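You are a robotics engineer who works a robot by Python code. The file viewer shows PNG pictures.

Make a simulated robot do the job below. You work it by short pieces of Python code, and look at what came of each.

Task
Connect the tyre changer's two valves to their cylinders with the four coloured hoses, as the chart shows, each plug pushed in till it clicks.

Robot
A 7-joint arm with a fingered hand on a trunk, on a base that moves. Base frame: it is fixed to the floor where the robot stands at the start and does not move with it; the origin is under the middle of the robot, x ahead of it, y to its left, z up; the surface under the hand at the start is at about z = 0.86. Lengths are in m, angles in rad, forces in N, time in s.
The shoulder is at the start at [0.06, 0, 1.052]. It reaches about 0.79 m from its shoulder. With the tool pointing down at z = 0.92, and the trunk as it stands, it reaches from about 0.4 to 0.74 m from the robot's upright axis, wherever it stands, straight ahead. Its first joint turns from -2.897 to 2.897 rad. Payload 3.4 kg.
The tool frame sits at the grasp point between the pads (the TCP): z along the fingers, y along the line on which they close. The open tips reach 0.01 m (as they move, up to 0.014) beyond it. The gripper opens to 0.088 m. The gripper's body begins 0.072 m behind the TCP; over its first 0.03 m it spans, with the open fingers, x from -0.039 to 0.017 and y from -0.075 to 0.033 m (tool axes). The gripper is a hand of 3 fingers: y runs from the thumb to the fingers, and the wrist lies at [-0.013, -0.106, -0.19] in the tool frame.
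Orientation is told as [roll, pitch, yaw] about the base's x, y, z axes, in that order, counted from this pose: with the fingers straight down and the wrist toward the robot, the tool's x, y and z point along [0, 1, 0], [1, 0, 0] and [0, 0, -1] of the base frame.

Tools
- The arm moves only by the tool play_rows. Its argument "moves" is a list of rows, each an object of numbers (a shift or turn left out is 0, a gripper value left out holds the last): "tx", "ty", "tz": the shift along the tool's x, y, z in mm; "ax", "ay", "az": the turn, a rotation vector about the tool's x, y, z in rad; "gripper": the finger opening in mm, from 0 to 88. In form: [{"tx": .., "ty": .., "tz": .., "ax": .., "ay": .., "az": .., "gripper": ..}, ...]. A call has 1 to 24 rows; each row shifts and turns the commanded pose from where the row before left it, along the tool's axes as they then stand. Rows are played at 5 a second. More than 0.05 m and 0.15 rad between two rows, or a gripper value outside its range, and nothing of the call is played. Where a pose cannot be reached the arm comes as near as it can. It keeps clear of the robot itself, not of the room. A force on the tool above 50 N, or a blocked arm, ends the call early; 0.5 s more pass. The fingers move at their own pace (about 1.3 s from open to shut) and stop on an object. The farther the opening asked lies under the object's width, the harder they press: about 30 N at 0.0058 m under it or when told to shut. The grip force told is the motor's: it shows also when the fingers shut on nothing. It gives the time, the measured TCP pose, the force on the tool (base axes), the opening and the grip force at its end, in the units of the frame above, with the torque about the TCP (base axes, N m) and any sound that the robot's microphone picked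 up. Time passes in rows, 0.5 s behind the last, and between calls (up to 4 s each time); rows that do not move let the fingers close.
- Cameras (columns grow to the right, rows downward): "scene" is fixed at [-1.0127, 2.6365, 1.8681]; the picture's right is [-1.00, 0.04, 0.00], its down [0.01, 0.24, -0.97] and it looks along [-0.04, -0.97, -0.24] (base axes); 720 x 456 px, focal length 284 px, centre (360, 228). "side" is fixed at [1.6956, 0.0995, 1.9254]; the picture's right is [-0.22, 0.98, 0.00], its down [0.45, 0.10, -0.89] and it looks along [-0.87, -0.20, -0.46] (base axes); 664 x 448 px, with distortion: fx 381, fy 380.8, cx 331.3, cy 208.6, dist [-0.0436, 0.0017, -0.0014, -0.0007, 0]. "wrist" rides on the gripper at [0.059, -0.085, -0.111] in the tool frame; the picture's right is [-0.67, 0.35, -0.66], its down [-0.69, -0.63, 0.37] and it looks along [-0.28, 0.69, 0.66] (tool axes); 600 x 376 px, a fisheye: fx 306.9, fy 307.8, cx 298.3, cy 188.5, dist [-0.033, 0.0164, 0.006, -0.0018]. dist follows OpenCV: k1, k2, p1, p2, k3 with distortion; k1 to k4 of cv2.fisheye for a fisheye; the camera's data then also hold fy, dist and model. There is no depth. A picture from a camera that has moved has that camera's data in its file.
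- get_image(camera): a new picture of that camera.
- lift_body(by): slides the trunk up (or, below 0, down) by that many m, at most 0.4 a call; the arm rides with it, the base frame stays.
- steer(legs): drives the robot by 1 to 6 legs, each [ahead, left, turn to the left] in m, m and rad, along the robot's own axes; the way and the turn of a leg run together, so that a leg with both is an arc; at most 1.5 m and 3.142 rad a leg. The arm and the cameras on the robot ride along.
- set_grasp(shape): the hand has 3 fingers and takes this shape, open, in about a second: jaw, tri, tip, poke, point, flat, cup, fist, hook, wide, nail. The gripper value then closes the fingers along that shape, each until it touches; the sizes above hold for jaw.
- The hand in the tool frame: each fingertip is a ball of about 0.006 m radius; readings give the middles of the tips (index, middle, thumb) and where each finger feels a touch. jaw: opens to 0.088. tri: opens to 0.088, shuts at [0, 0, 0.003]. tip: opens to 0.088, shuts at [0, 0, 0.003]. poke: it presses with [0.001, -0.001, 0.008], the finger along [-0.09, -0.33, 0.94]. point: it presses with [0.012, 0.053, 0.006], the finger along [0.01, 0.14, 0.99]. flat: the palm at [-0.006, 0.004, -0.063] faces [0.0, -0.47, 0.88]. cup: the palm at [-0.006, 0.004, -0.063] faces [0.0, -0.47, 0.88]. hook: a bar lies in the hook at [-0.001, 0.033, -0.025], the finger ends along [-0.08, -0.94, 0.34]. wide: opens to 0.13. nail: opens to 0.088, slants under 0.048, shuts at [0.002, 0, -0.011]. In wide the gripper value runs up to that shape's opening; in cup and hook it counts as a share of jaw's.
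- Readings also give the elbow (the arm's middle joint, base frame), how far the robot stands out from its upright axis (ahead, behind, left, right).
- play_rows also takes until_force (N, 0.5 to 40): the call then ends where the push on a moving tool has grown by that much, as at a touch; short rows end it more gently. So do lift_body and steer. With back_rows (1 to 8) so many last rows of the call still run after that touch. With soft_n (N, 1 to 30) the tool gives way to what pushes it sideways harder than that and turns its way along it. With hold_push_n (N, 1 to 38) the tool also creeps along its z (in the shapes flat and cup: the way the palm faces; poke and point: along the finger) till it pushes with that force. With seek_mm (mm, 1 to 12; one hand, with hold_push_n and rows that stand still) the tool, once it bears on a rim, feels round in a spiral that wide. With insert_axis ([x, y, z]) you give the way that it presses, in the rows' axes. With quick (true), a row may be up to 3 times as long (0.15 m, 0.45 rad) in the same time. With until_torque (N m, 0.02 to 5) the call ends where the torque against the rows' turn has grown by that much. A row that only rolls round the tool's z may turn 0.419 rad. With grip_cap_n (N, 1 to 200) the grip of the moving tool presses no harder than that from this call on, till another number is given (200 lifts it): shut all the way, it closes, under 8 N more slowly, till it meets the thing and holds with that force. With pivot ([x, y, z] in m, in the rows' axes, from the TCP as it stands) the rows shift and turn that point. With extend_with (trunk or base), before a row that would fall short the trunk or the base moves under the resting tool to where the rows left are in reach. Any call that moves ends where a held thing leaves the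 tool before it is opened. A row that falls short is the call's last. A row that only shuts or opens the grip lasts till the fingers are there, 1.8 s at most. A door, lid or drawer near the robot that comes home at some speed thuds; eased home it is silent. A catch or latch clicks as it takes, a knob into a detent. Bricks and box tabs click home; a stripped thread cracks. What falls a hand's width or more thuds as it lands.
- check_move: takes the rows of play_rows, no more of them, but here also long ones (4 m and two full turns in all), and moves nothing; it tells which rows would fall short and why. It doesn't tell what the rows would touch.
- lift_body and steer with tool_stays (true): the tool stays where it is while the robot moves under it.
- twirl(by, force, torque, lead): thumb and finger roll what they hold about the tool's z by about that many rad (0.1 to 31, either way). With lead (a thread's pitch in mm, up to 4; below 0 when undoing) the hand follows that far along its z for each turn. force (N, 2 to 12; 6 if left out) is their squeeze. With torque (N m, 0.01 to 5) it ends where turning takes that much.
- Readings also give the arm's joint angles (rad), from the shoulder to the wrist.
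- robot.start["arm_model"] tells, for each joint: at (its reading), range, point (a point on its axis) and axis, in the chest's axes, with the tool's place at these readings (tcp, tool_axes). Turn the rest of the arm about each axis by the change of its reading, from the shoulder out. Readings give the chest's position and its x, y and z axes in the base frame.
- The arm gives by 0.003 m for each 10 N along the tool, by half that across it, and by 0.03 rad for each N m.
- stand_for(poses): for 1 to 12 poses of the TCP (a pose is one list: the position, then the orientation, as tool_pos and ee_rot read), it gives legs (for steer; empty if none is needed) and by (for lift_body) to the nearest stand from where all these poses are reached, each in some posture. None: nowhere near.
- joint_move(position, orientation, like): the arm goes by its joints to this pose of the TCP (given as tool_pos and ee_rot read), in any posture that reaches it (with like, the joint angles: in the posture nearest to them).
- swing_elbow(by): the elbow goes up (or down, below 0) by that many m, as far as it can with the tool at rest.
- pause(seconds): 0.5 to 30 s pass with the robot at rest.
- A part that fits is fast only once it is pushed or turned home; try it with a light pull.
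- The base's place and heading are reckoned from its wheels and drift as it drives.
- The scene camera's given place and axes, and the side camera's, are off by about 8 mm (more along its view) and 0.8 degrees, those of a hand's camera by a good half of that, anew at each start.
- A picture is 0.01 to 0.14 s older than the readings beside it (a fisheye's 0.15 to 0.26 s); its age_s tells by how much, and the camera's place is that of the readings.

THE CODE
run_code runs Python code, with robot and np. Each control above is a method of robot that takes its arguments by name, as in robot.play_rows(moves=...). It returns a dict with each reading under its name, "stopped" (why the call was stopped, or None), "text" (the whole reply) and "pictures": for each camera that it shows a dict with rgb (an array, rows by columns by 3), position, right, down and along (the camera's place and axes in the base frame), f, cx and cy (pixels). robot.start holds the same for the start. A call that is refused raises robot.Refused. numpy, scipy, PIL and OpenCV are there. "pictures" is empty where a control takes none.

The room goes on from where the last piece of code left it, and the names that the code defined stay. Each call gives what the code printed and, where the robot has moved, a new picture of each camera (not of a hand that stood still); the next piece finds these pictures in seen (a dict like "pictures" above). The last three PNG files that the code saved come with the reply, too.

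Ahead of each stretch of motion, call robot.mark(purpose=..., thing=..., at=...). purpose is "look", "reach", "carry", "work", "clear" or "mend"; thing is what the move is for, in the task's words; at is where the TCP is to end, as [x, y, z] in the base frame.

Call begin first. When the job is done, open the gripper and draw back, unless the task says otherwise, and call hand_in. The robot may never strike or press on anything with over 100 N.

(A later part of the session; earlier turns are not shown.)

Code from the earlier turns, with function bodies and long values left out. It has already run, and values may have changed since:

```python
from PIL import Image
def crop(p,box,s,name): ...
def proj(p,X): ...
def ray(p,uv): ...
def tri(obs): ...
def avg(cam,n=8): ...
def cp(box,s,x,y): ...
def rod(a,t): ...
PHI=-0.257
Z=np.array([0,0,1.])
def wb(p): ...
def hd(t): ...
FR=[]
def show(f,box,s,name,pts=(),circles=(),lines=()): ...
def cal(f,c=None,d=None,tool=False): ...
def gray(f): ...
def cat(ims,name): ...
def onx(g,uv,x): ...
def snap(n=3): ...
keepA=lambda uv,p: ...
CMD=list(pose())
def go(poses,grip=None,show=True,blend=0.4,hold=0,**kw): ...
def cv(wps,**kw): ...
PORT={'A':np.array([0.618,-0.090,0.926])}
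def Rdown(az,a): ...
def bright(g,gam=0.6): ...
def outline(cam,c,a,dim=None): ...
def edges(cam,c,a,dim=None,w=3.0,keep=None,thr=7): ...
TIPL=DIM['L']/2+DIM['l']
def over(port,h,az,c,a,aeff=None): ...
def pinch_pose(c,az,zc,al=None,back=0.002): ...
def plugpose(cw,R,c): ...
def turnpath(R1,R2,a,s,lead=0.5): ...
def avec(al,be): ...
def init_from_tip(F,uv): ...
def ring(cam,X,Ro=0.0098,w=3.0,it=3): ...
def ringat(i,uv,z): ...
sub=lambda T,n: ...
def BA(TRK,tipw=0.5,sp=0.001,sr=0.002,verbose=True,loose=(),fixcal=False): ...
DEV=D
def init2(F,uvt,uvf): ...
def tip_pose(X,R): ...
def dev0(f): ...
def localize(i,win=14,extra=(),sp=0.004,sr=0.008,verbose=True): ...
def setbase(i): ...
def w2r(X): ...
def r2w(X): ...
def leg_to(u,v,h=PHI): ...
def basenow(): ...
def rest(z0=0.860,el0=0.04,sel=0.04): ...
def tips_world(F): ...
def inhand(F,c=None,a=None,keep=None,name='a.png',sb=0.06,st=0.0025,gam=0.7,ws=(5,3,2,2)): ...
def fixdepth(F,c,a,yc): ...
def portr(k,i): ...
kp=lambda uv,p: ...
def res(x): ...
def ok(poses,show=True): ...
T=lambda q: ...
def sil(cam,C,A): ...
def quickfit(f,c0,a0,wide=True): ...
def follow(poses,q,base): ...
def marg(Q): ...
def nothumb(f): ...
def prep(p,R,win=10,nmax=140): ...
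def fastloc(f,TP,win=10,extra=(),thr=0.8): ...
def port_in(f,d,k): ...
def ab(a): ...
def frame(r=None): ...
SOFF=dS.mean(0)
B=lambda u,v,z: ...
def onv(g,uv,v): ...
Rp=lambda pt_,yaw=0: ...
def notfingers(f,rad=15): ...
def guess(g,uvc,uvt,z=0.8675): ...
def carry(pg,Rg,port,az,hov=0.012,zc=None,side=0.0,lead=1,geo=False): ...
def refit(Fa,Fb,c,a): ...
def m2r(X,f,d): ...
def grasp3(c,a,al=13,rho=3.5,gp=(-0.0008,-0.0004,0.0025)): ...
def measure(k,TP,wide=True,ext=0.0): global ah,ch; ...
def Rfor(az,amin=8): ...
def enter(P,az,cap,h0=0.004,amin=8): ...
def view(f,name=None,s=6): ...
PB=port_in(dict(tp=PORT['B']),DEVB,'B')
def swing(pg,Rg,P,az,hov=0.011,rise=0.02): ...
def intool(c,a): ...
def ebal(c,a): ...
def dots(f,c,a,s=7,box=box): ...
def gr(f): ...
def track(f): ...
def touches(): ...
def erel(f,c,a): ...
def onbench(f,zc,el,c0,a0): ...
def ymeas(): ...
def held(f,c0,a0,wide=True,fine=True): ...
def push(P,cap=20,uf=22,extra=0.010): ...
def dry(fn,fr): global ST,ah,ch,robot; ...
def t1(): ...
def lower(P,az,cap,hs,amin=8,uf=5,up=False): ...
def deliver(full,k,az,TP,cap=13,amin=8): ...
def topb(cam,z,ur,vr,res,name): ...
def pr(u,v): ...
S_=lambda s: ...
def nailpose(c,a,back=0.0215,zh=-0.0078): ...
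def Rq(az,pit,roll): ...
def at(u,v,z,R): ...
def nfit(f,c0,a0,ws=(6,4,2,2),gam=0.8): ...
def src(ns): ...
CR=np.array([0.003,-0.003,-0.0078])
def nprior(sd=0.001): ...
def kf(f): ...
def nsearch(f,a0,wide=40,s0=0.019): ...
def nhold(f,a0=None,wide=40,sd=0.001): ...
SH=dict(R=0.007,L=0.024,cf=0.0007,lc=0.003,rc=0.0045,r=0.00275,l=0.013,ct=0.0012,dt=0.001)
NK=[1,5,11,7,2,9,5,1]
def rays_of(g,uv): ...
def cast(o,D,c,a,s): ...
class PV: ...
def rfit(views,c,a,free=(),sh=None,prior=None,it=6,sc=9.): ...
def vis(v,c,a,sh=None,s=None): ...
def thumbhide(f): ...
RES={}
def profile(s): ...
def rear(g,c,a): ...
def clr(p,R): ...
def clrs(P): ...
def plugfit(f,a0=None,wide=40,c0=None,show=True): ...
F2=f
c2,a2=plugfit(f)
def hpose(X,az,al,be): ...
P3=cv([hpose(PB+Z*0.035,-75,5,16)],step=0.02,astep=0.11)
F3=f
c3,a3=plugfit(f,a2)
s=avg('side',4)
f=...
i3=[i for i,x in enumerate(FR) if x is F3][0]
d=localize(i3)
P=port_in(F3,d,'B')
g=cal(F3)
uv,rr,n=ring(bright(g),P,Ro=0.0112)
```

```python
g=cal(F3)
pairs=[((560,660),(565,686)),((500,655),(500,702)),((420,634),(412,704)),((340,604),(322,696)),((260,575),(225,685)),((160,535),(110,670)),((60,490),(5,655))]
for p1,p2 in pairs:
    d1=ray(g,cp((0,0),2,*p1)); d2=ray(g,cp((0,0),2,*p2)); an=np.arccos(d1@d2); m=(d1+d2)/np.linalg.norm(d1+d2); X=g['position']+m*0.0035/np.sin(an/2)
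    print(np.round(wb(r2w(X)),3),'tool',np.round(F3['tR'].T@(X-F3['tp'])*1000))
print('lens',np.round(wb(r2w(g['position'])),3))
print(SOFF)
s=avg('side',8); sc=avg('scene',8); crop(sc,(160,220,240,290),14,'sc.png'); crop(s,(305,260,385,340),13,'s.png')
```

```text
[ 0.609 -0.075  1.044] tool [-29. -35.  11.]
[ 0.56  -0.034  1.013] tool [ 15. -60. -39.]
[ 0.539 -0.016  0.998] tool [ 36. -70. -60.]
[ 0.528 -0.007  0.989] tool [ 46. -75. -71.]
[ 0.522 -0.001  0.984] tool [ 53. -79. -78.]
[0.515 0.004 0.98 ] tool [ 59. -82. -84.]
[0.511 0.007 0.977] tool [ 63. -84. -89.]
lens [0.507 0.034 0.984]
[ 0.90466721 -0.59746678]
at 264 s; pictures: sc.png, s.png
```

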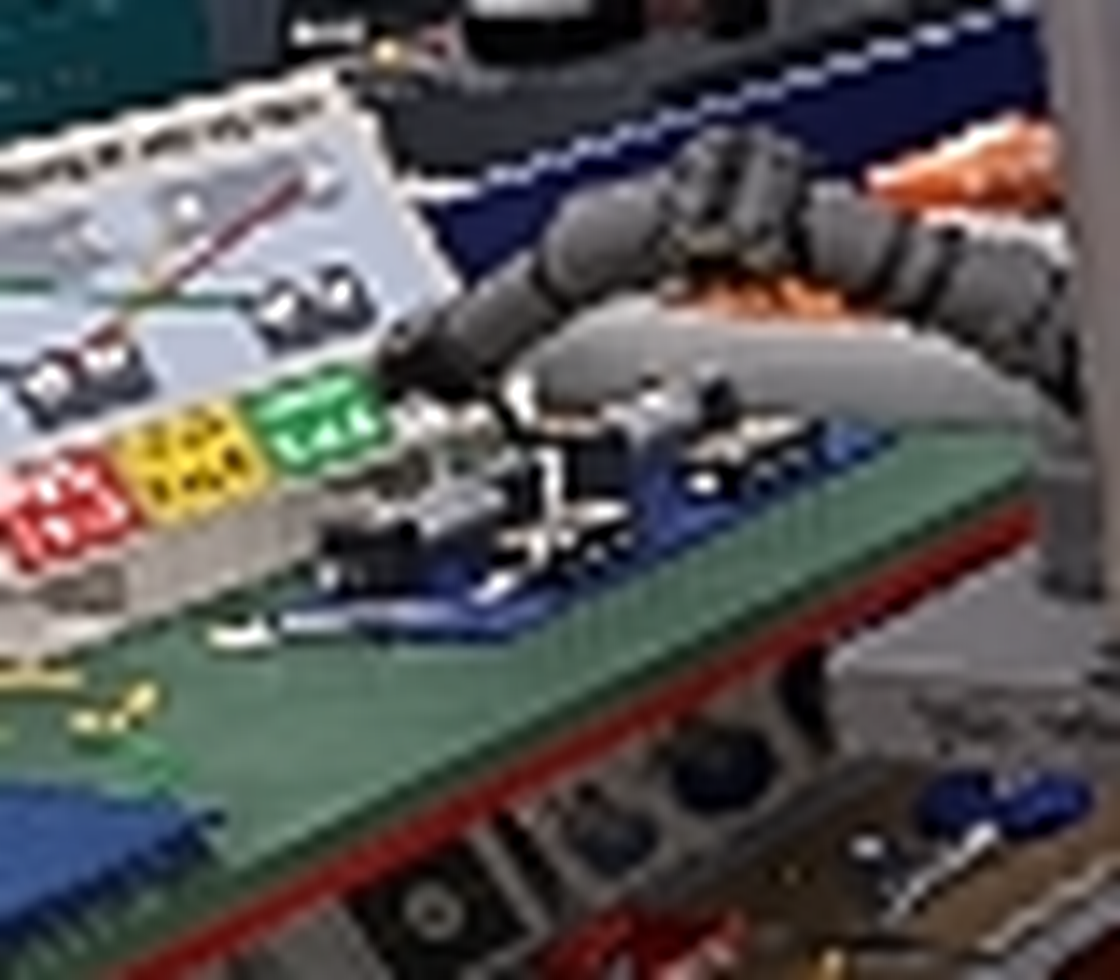

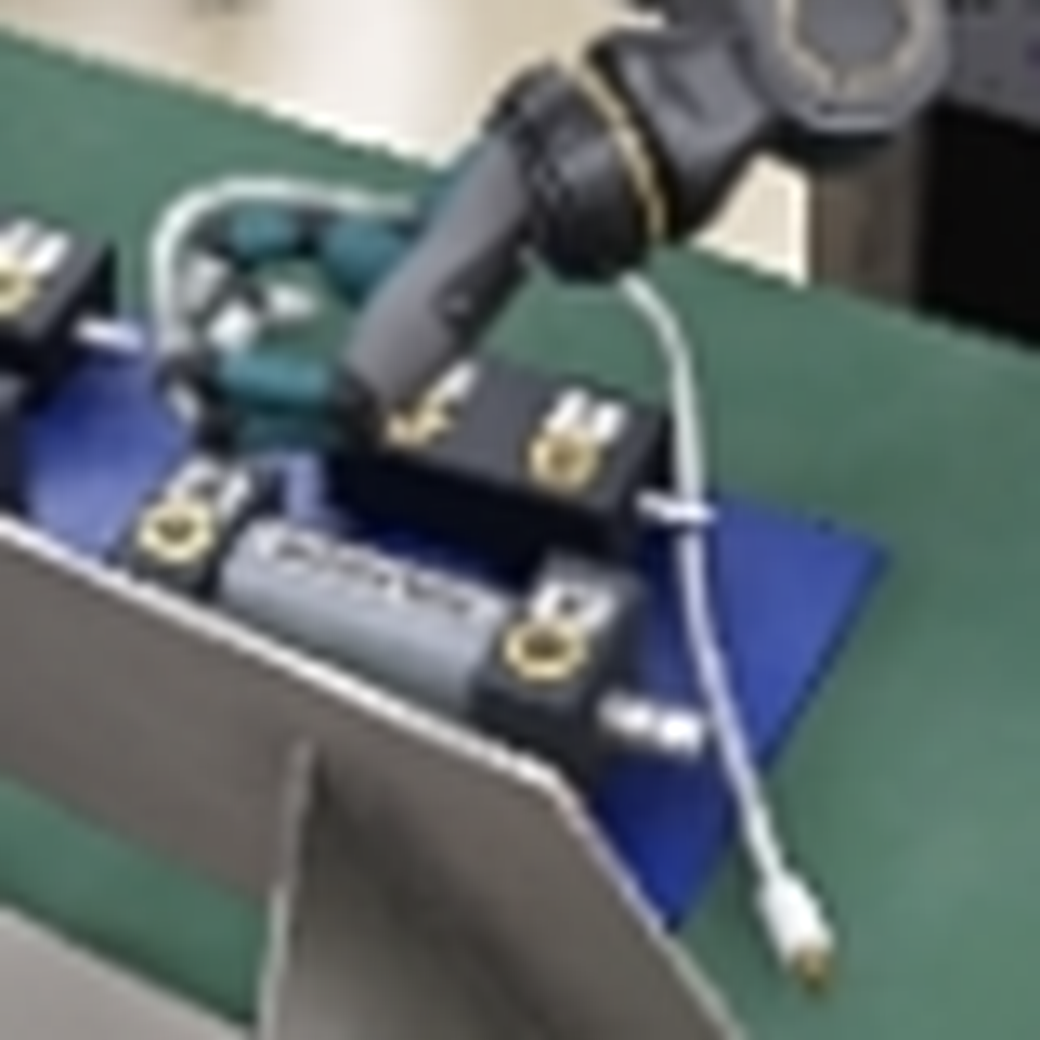

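```python
def tpose(X,az,al,be,c,a):
    R=Rdown(PHI+np.radians(az),avec(al,be)); return X-R@(c+a*TIPL),R
def measure2(k,a0,wide=20,sn=True):
    f=snap() if sn else frame(); i=len(FR)-1
    c,a=plugfit(f,a0,wide); d=localize(i,verbose=False); P=port_in(f,d,k); g=cal(f)
    tip=f['tp']+f['tR']@(c+a*TIPL); los=(P-g['position'])*[1,1,0]; los/=np.linalg.norm(los); e=tip-P
    print('dev',np.round(d*1000,1),'tip-port: along sight %.1f across %.1f up %.1f'%(e@los*1000,e@np.cross(Z,los)*1000,e[2]*1000),'tilt',round(np.degrees(np.arccos(-(f['tR']@a)[2])),1))
    f['P']=P; f['los']=los; return f,c,a,P
def look(f,name='a.png',half=70,s=7):
    c,a=f['plug']; g=bright(cal(f),0.65); P=f['P']; C=f['tp']+f['tR']@c; A=f['tR']@a
    m=proj(g,C+A*0.015); bx=(int(m[0]-half),int(m[1]-half),int(m[0]+half),int(m[1]+half))
    im=show(g,bx,s,None,pts=[C+A*TIPL,P],lines=[[P+0.0112*hd(t) for t in np.linspace(0,6.283,30)]]); 
    cat([show(g,bx,s,None),im],name)
P4=cv([tpose(P+Z*0.009,-90,-6,22,c3,a3)],step=0.012,astep=0.08); print(len(P4),ok(P4),[clr(*w)[0] for w in P4])
r=go(P4,hold=1)
f,c4,a4,P=measure2('B',a3); look(f); cat(vis(f['v'],c4,a4),'b.png')
```

```text
6 True [55, 48, 40, 33, 25, 21]
time_s: 265.9
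contact_force: [-0.3, 0.4, -0.5]
moment: [-0.02, -0.06, -0.06]
finger_gap: 0.0
grasp_force: 3.2
fingertips: [[0.0034, 0.0053, -0.0086], [-0.0073, -0.0035, -0.0463], [0.0017, -0.0092, -0.0108]]
touch: [[0.0071, 0.0046, -0.0088], -, -]
joint angles: [2.293, -1.166, 2.271, 1.276, -0.873, 0.862, 0.12]
elbow: [0.2751, 0.0741, 1.1353]
at [ 0.5926 -0.2183  0.9808] off mm [ 0.6 -0.7  0.1] rot [0.006 0.002 0.003]
search [-6.  27.8 19.5 -2.   0.5] 36.2
fit n [51] rms px 0.29 sd mm/mrad [ 0.1  0.4  0.4 12.1 14.2]
plug [ 20.3   3.3 -10. ] [-12.1  22.4] tip [ 42.9  12.8 -14.9] at nails [ 3.  -4.  -6.4] rms 4.5 sd [0.3 9.2] axis(bench) [ 0.01  0.1  -0.99]
dev [-1.9  1.9  0.3 -2.4  0.6  9.8] tip-port: along sight -3.1 across 0.0 up 8.8 tilt 5.9
at 266 s; pictures: scene, wrist, side, a.png, b.png
```

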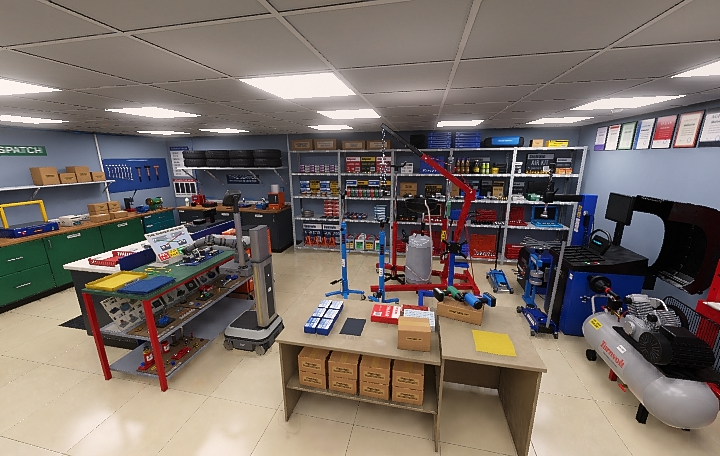

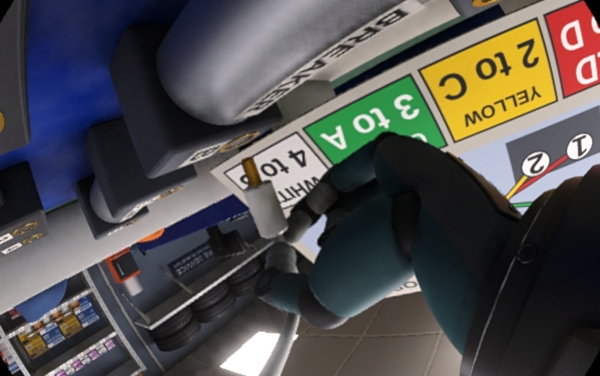

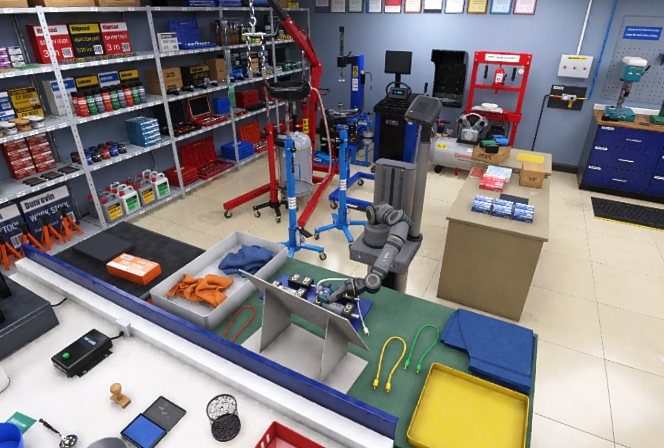

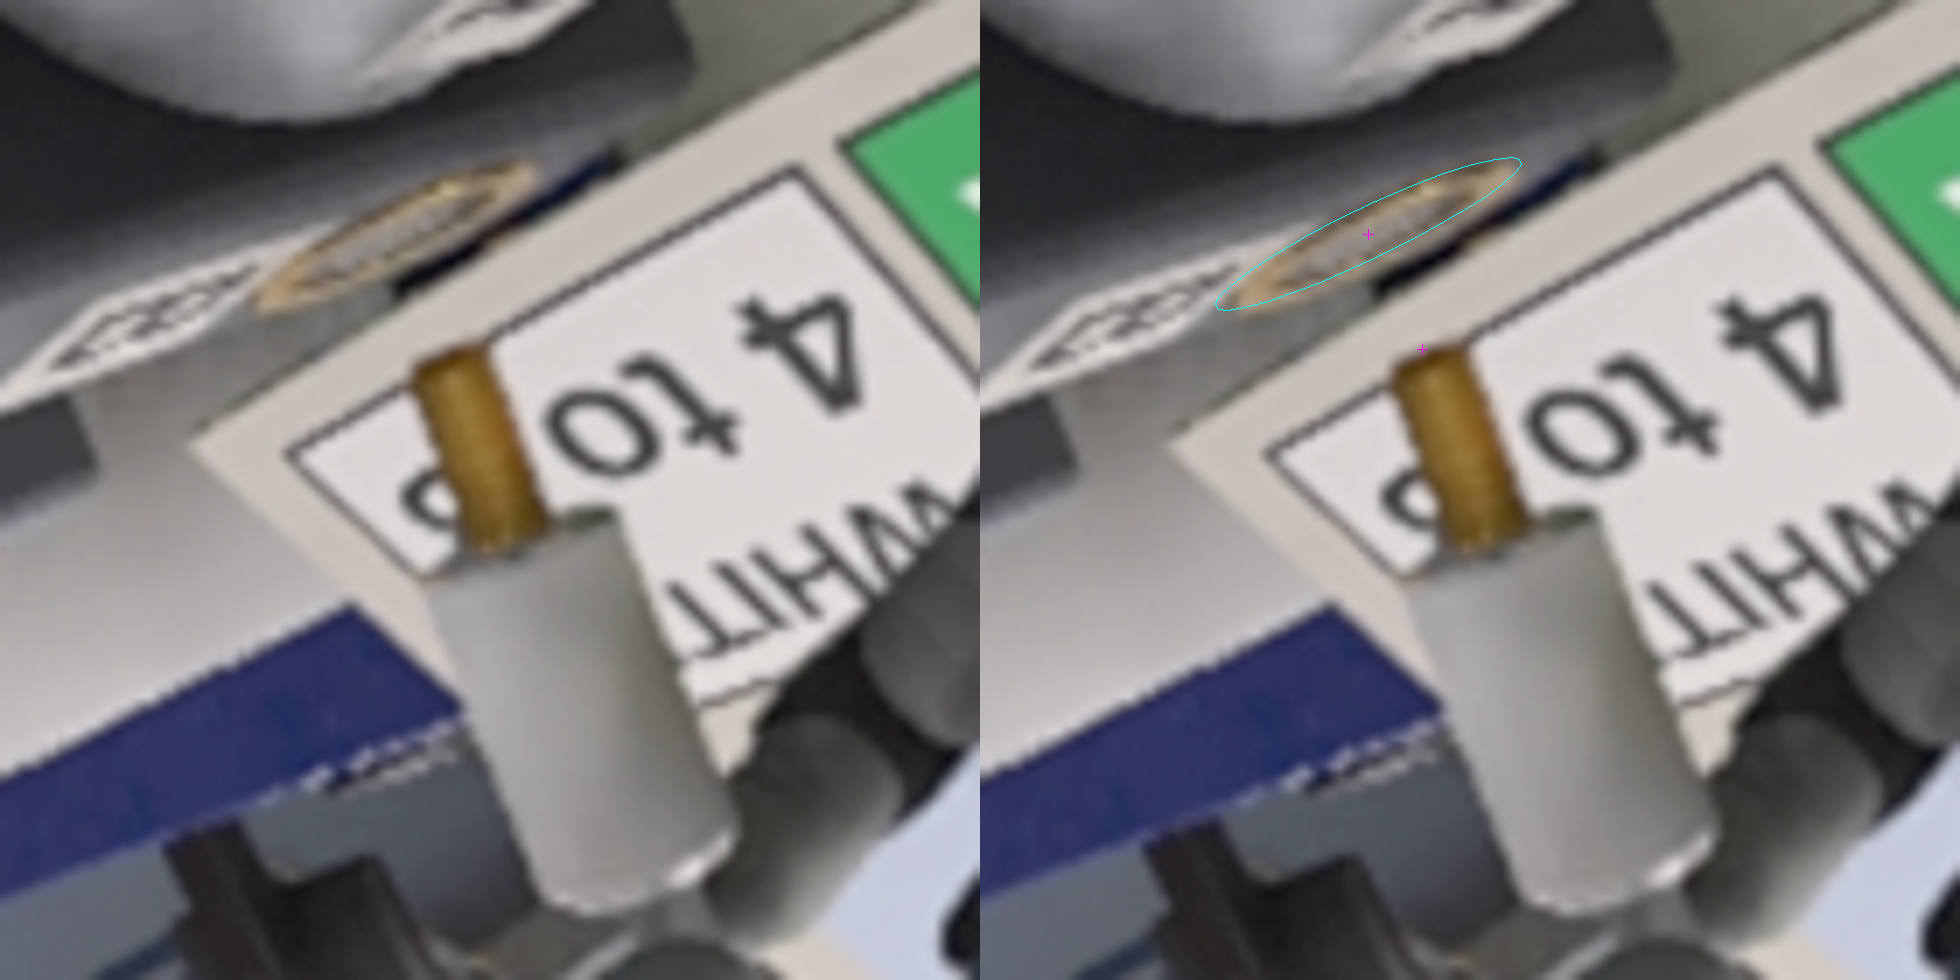

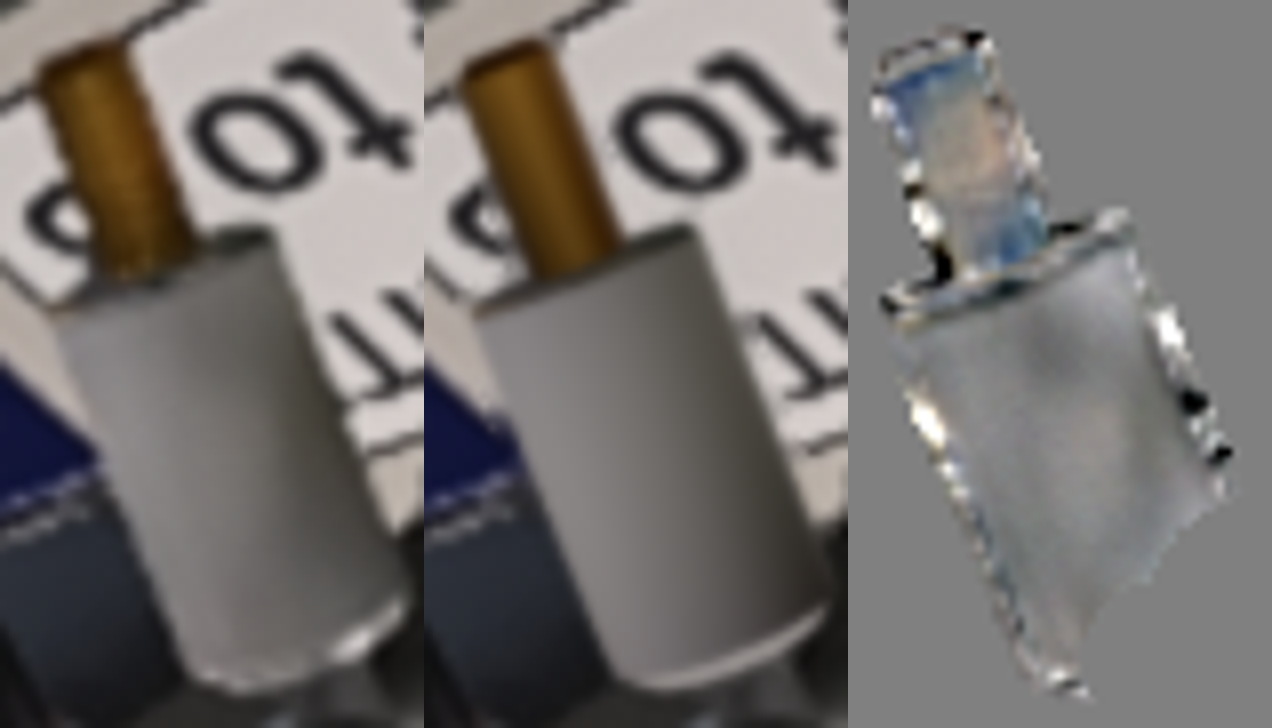

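```python
F4=f; i4=len(FR)-1
def ringfit(f,P,Ro=0.011):
    g=bright(cal(f),0.7); uv,rr,n=ring(g,P,Ro=Ro,w=4,it=4); return uv,rr,n
for ff,ii in ((F3,i3),(F4,i4)):
    g=cal(ff); P=port_in(ff,DEV[ii],'B'); uv,rr,n=ringfit(ff,P); 
    d=localize(ii,extra=[(PORT['B'],uv,0.12)]*6); P2=port_in(ff,d,'B')
    dist=np.linalg.norm(P2-g['position']); print(np.round(uv,1),np.round(proj(g,P),1),np.round(rr*1000,2),n,'P',np.round(P2*1000,1),'dist',round(dist*1000,1),'by size',round(np.linalg.norm(P-g['position'])*0.011/rr*1000,1)); ff['uvp']=uv; ff['P']=P2
print(tri([(cal(F3),F3['uvp']),(cal(F4),F4['uvp'])]))
g=cal(F4,tool=True); los=c4-g['position']; los/=np.linalg.norm(los); n1=np.cross(los,a4); n1/=np.linalg.norm(n1)
NK[4]=7
for dt in (-0.15,-0.08,0,0.08):
    aa=rod(n1,dt)@a4; cc=c4.copy()
    for k in range(2):
        v=PV(g,cc,aa,hide=thumbhide(F4)+rear(g,cc,aa),sig=0.6,gam=1.3); cc,aa,sh,sd,rms=rfit([v],cc,aa,it=8)
    k=cc+aa*(0.003-cc[0])/aa[0]; tip=F4['tp']+F4['tR']@(cc+aa*TIPL); e=tip-F4['P']; print(dt,np.round(k[1:]*1000,1),ab(aa),round(rms,2),np.round([e@F4['los']*1000,e@np.cross(Z,F4['los'])*1000,e[2]*1000],1))
crop(bright(F4,0.7),(222,140,292,200),16,'a.png'); cat(vis(v,cc,aa),'b.png')
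```

```text
localized 431 inl 404 med px 0.28 dev [-1.7  0.9  0.5 -0.5 -3.   4.7] sd [0.1 0.1 0.  0.3 0.4 0.4] extra [0.1 0.1 0.1 0.1 0.1 0.1]
[184.8 112.4] [184.1 112. ] 11.03 48 P [ 592.  -208.6  926.1] dist 155.8 by size 155.6
localized 232 inl 220 med px 0.3 dev [-2.   1.5  0.3 -2.1  1.  12.4] sd [0.1 0.1 0.  0.5 0.3 0.8] extra [0. 0. 0. 0. 0. 0.]
[238.8 140.7] [238.1 141.1] 10.59 48 P [ 592.7 -209.2  926.3] dist 142.9 by size 148.7
(array([ 0.59213163, -0.20847817,  0.92628857]), [array([0.4, 0. ]), array([-0.4, -0.1])])
-0.15 [-3.5 -6.1] [-14.7  19.5] 4.28 [-5.3 -0.3  8.9]
-0.08 [-3.2 -5.7] [-15.5  18.6] 4.29 [-5.6 -0.4  9. ]
0 [-3.2 -5.8] [-15.6  18.6] 4.32 [-5.8 -0.4  9. ]
0.08 [-3.2 -5.8] [-15.6  18.5] 4.27 [-5.8 -0.4  9. ]
at 266 s; pictures: a.png, b.png
```

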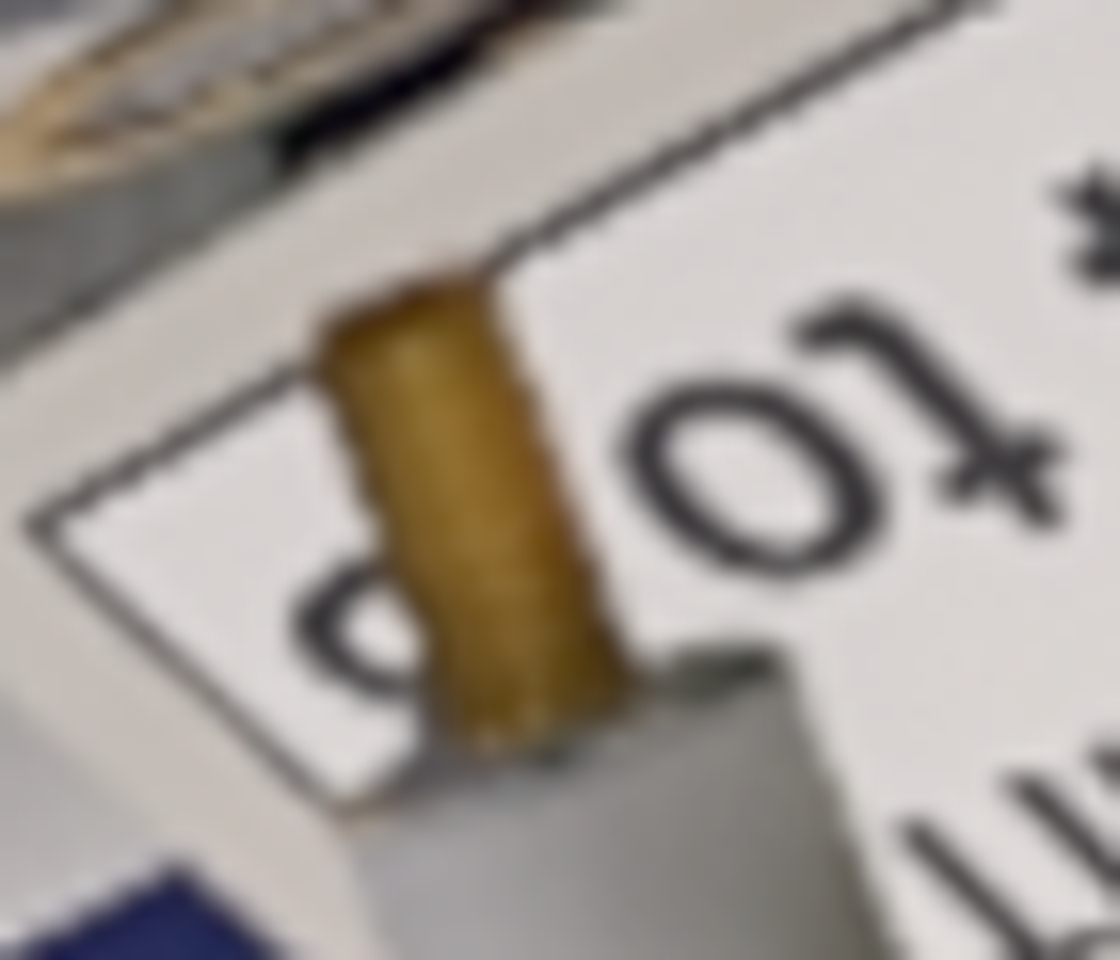

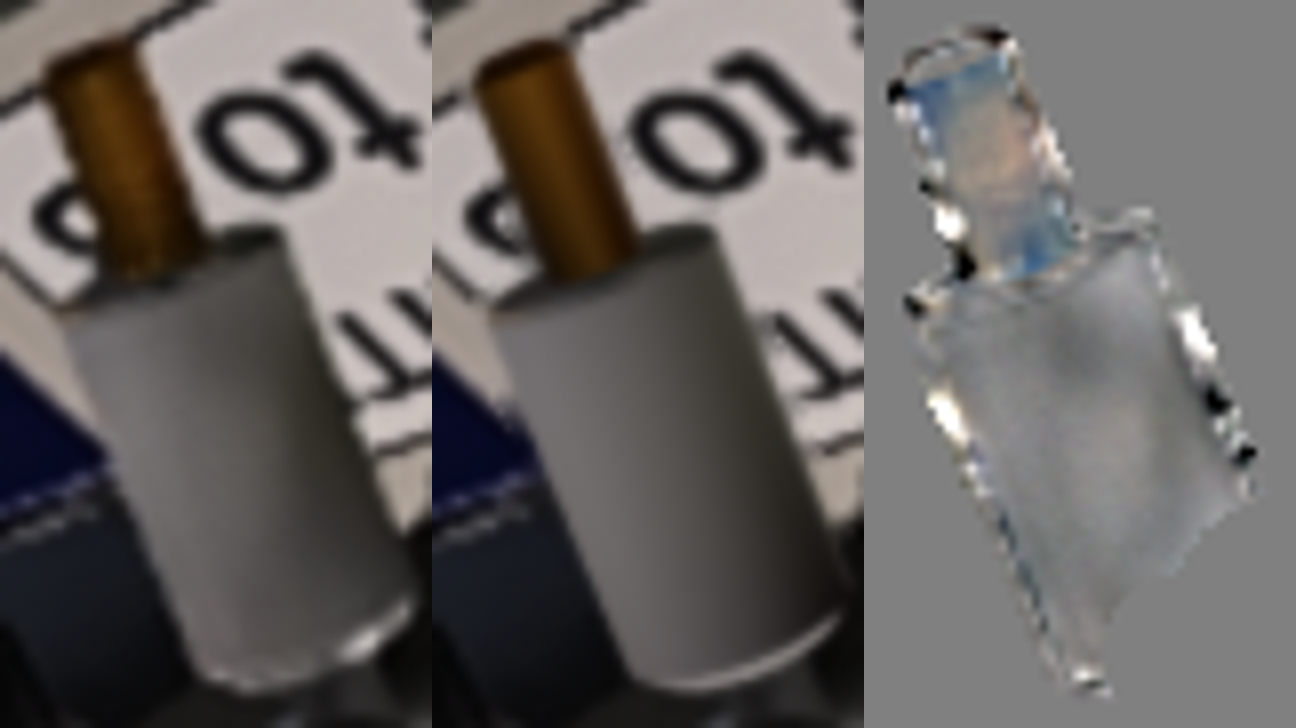

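```python
c4,a4=cc,aa; P=(F4['P']+tri([(cal(F3),F3['uvp']),(cal(F4),F4['uvp'])])[0])/2
off=CMD[0]-F4['tp']; print(np.round(off*1000,2))
def T_(h,al=-8,be=20.5,az=-90,c=c4,a=a4): return tpose(P+Z*h,az,al,be,c,a)
P5=[T_(0.006,-7,21.2),T_(0.003),T_(0.001),T_(-0.001),T_(-0.0025),T_(-0.004)]
print([clr(*w) for w in P5])
robot.mark(purpose='work',thing='white hose plug into port B',at=[float(x) for x in T_(-0.013)[0]])
r=go(P5,until_force=3,hold=0)
f,c5,a5,P_=measure2('B',a4,12); look(f); cat(vis(f['v'],c5,a5),'b.png')
```

```text
[-0.37  0.43 -0.05]
[(15, 'cam', 'v12'), (9, 'cam', 'v12'), (7, 'cam', 'v12'), (5, 'cam', 'v12'), (4, 'cam', 'v12'), (2, 'cam', 'v12')]
time_s: 267.8
contact_force: [0.0, 0.3, 1.1]
moment: [0.02, -0.07, 0.04]
finger_gap: 0.0
grasp_force: 4.5
fingertips: [[0.0034, 0.0053, -0.0086], [-0.0062, -0.0037, -0.0473], [0.0014, -0.0093, -0.0099]]
touch: [[0.0057, 0.0042, -0.008], -, -]
joint angles: [2.299, -1.23, 2.25, 1.248, -0.881, 0.871, 0.164]
elbow: [0.2778, 0.0719, 1.1181]
stopped in row 6: the force on the tool changed by as much as was asked; the commanded pose now lies on the row's line, as far along as the tool got
at [ 0.5931 -0.2214  0.9732] off mm [-1.5 -0.5  4.8] rot [-0.002  0.002 -0.001]
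search [-6.6 28.5 18.5 -1.   1.5] 35.8
fit n [50] rms px 0.34 sd mm/mrad [ 0.1  0.4  0.4 12.6 15.1]
plug [ 19.6   2.6 -10.4] [-7.7 28.3] tip [ 41.5  14.4 -13.3] at nails [ 3.  -6.5 -8.1] rms 4.9 sd [0.4 9.8] axis(bench) [ 0.13 -0.01 -0.99]
dev [ 0.3  1.1 -1.1 -0.8 -0.   6.2] tip-port: along sight 6.1 across 0.7 up 0.2 tilt 7.7
at 268 s; pictures: scene, wrist, side, a.png, b.png
```

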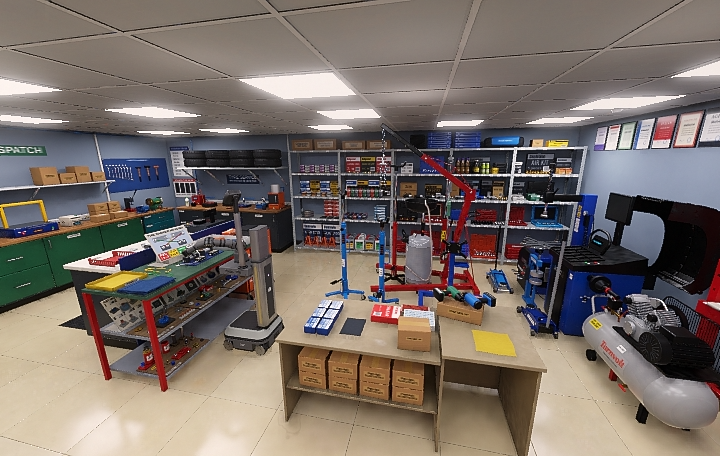

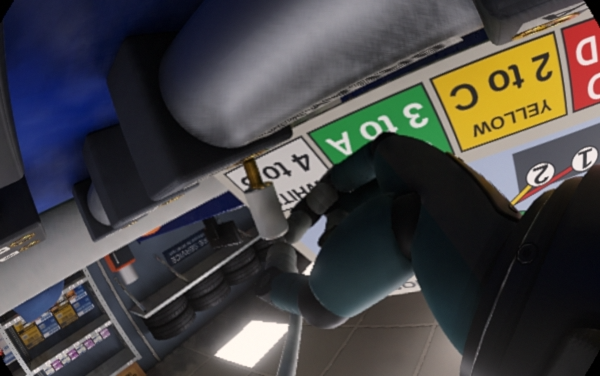

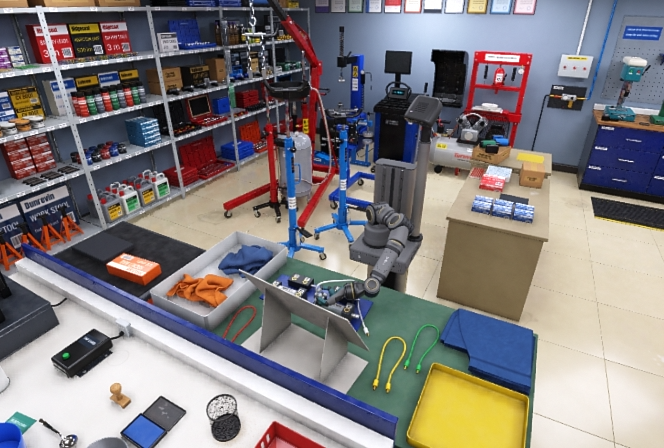

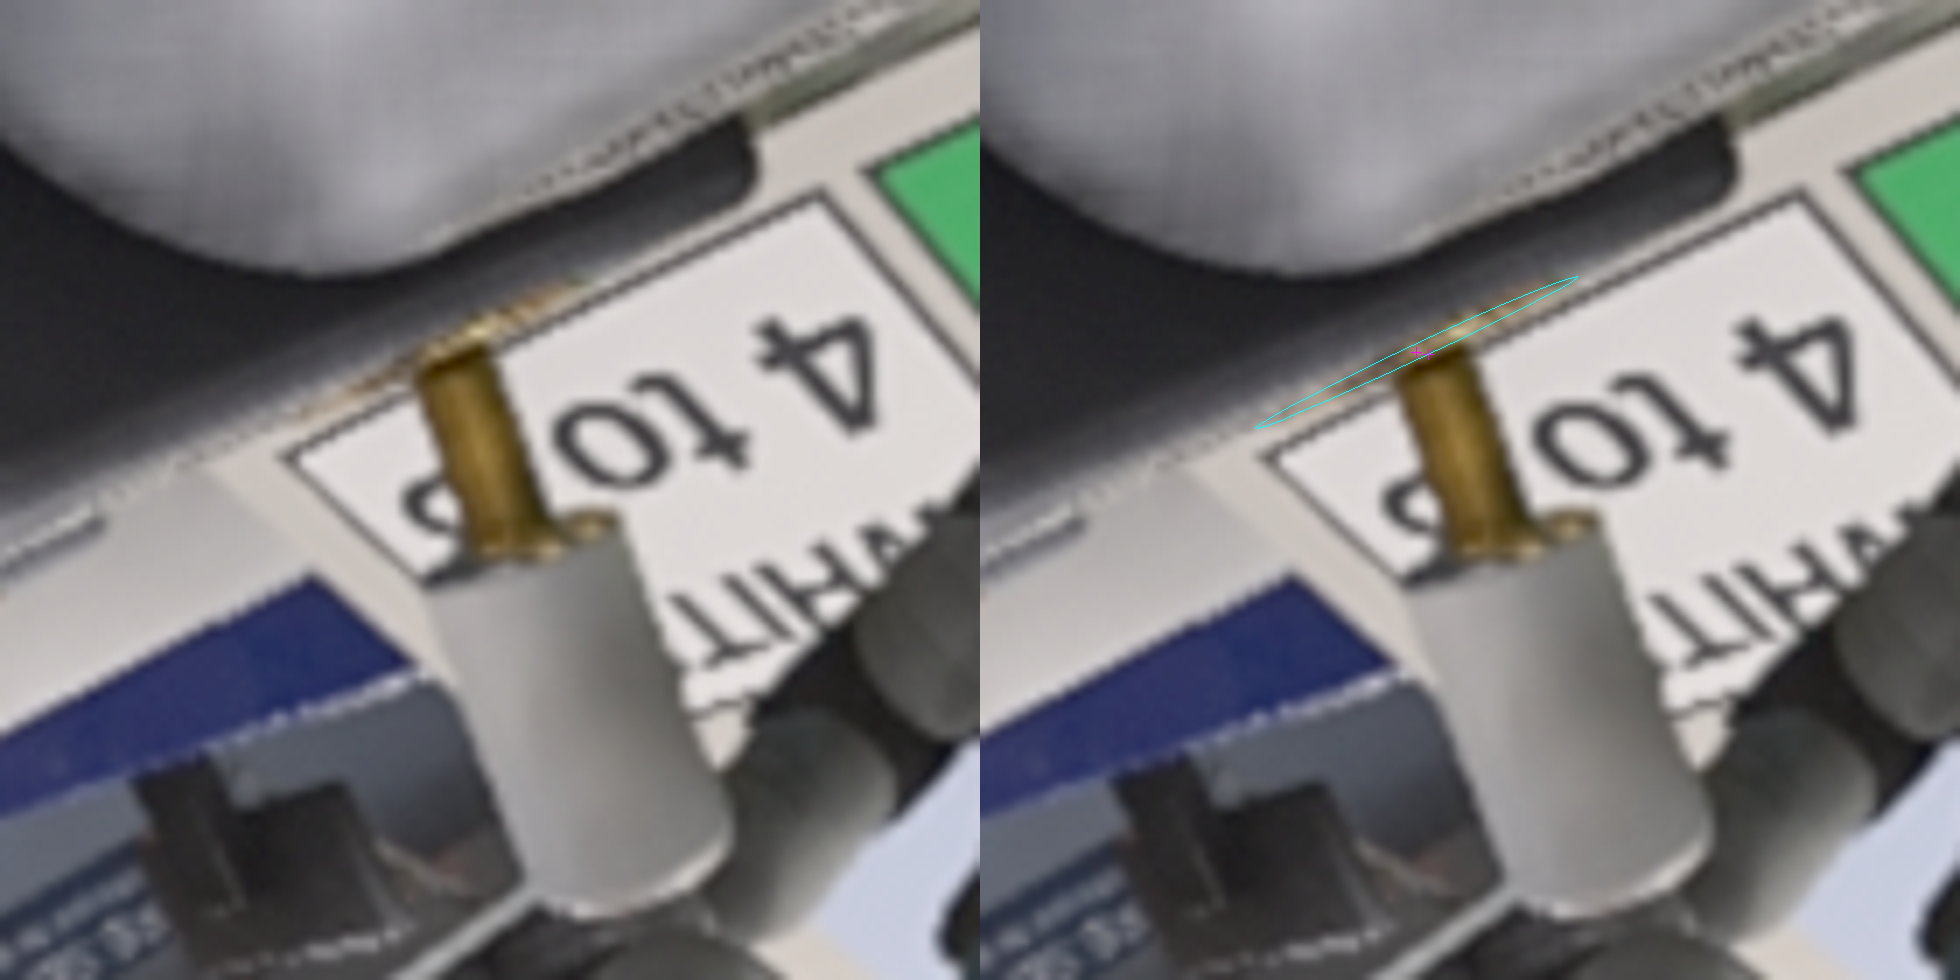

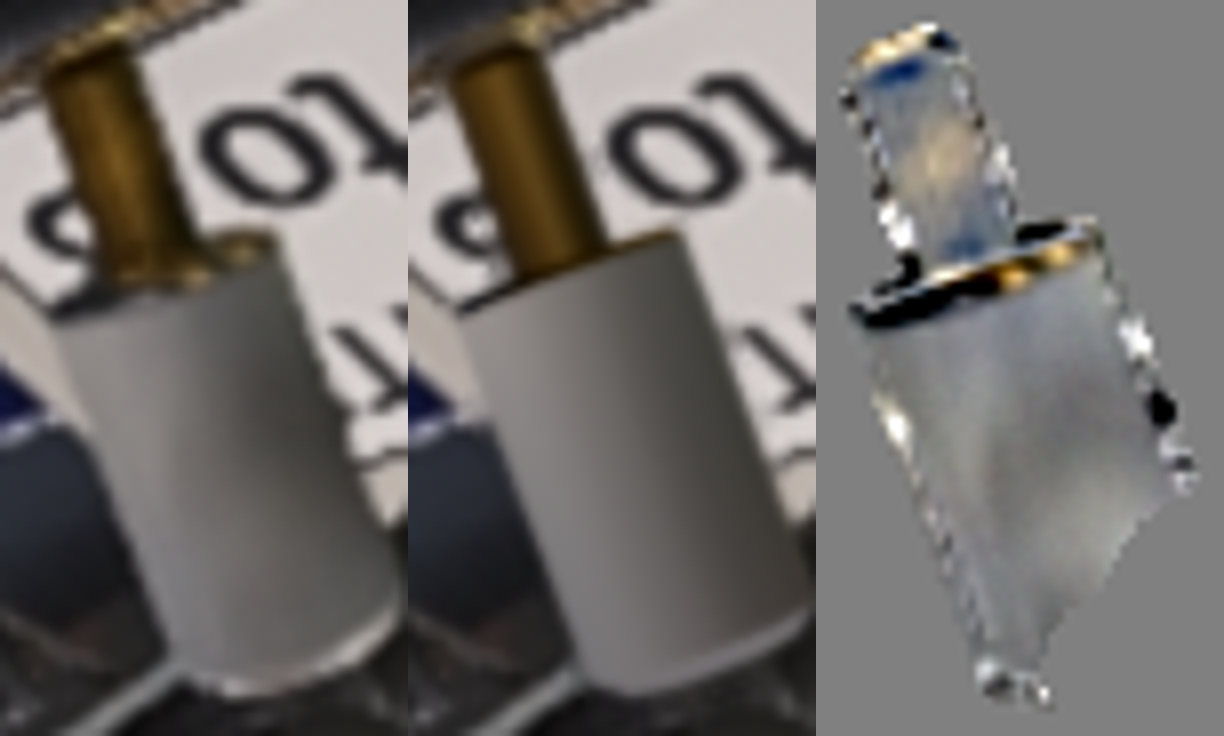

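```python
F5=f; i5=len(FR)-1
KN=np.array([0.003,-0.0035,-0.0061])
def kprior(sd=0.0007):
    def pr(c,a):
        w=KN-c; return (w-(w@a)*a)/sd
    return pr
def multifit(f,c,a,dts=(-0.24,-0.16,-0.08,0,0.08),prior=None,verbose=True):
    g=cal(f,tool=True); los=c-g['position']; los/=np.linalg.norm(los); n1=np.cross(los,a); n1/=np.linalg.norm(n1); out=[]
    v0=PV(g,c,a,hide=thumbhide(f)+rear(g,c,a),sig=0.6,gam=1.3)
    for dt in dts:
        aa=rod(n1,dt)@a; cc=c.copy(); cc,aa,sh,sd,rms=rfit([v0],cc,aa,it=5,sc=14.,prior=prior)
        v=PV(g,cc,aa,hide=thumbhide(f)+rear(g,cc,aa),sig=0.6,gam=1.3); cc,aa,sh,sd,rms=rfit([v],cc,aa,it=6,prior=prior)
        v0.w=np.ones(len(v0.w)); e=v0.res(cc,aa,SH); v0.w=1/(1+(e*e).mean(1)/81); e=v0.res(cc,aa,SH); cost=np.log1p((e*e).mean(1)/81).mean()
        k=cc+aa*(0.003-cc[0])/aa[0]; out.append((cost,cc,aa,v))
        if verbose: print('  ',dt,'k',np.round(k[1:]*1000,1),ab(aa),'cost %.4f'%cost,'tip',np.round((cc+aa*TIPL)*1000,1))
    _,c,a,v=min(out,key=lambda x:x[0]); f['v']=v; f['plug']=(c,a); return c,a
c5,a5=multifit(F5,*F5['plug']); cat(vis(F5['v'],c5,a5),'b.png')
tip=F5['tp']+F5['tR']@(c5+a5*TIPL)
for PP in (P,F5['P']):
    e=tip-PP; print(np.round([e@F5['los']*1000,e@np.cross(Z,F5['los'])*1000,e[2]*1000],1))
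print(np.round((c4+a4*TIPL)*1000,1))
s=avg('side',12); crop(s,(306,285,336,315),30,'s.png')
crop(bright(F5,0.7),(218,135,288,200),16,'a.png')
```

```text
-0.24 k [-8.1 -9.8] [-4.2 31.1] cost 0.5997 tip [ 41.2  15.  -12.6]
   -0.16 k [-8.  -9.7] [-5.1 30.4] cost 0.5941 tip [ 41.3  14.6 -13.1]
   -0.08 k [-7.  -8.8] [-7.1 28.6] cost 0.5790 tip [ 41.6  14.2 -13.6]
   0 k [-4.1 -5.9] [-15.3  20.9] cost 0.4047 tip [ 42.3  11.4 -16.7]
   0.08 k [-3.4 -5.3] [-17.4  18.5] cost 0.3812 tip [ 42.4  10.4 -17.7]
[-0.9 -1.2  1.6]
[0.1 0.6 0.2]
[ 43.2  10.8 -17. ]
at 268 s; pictures: b.png, s.png, a.png
```

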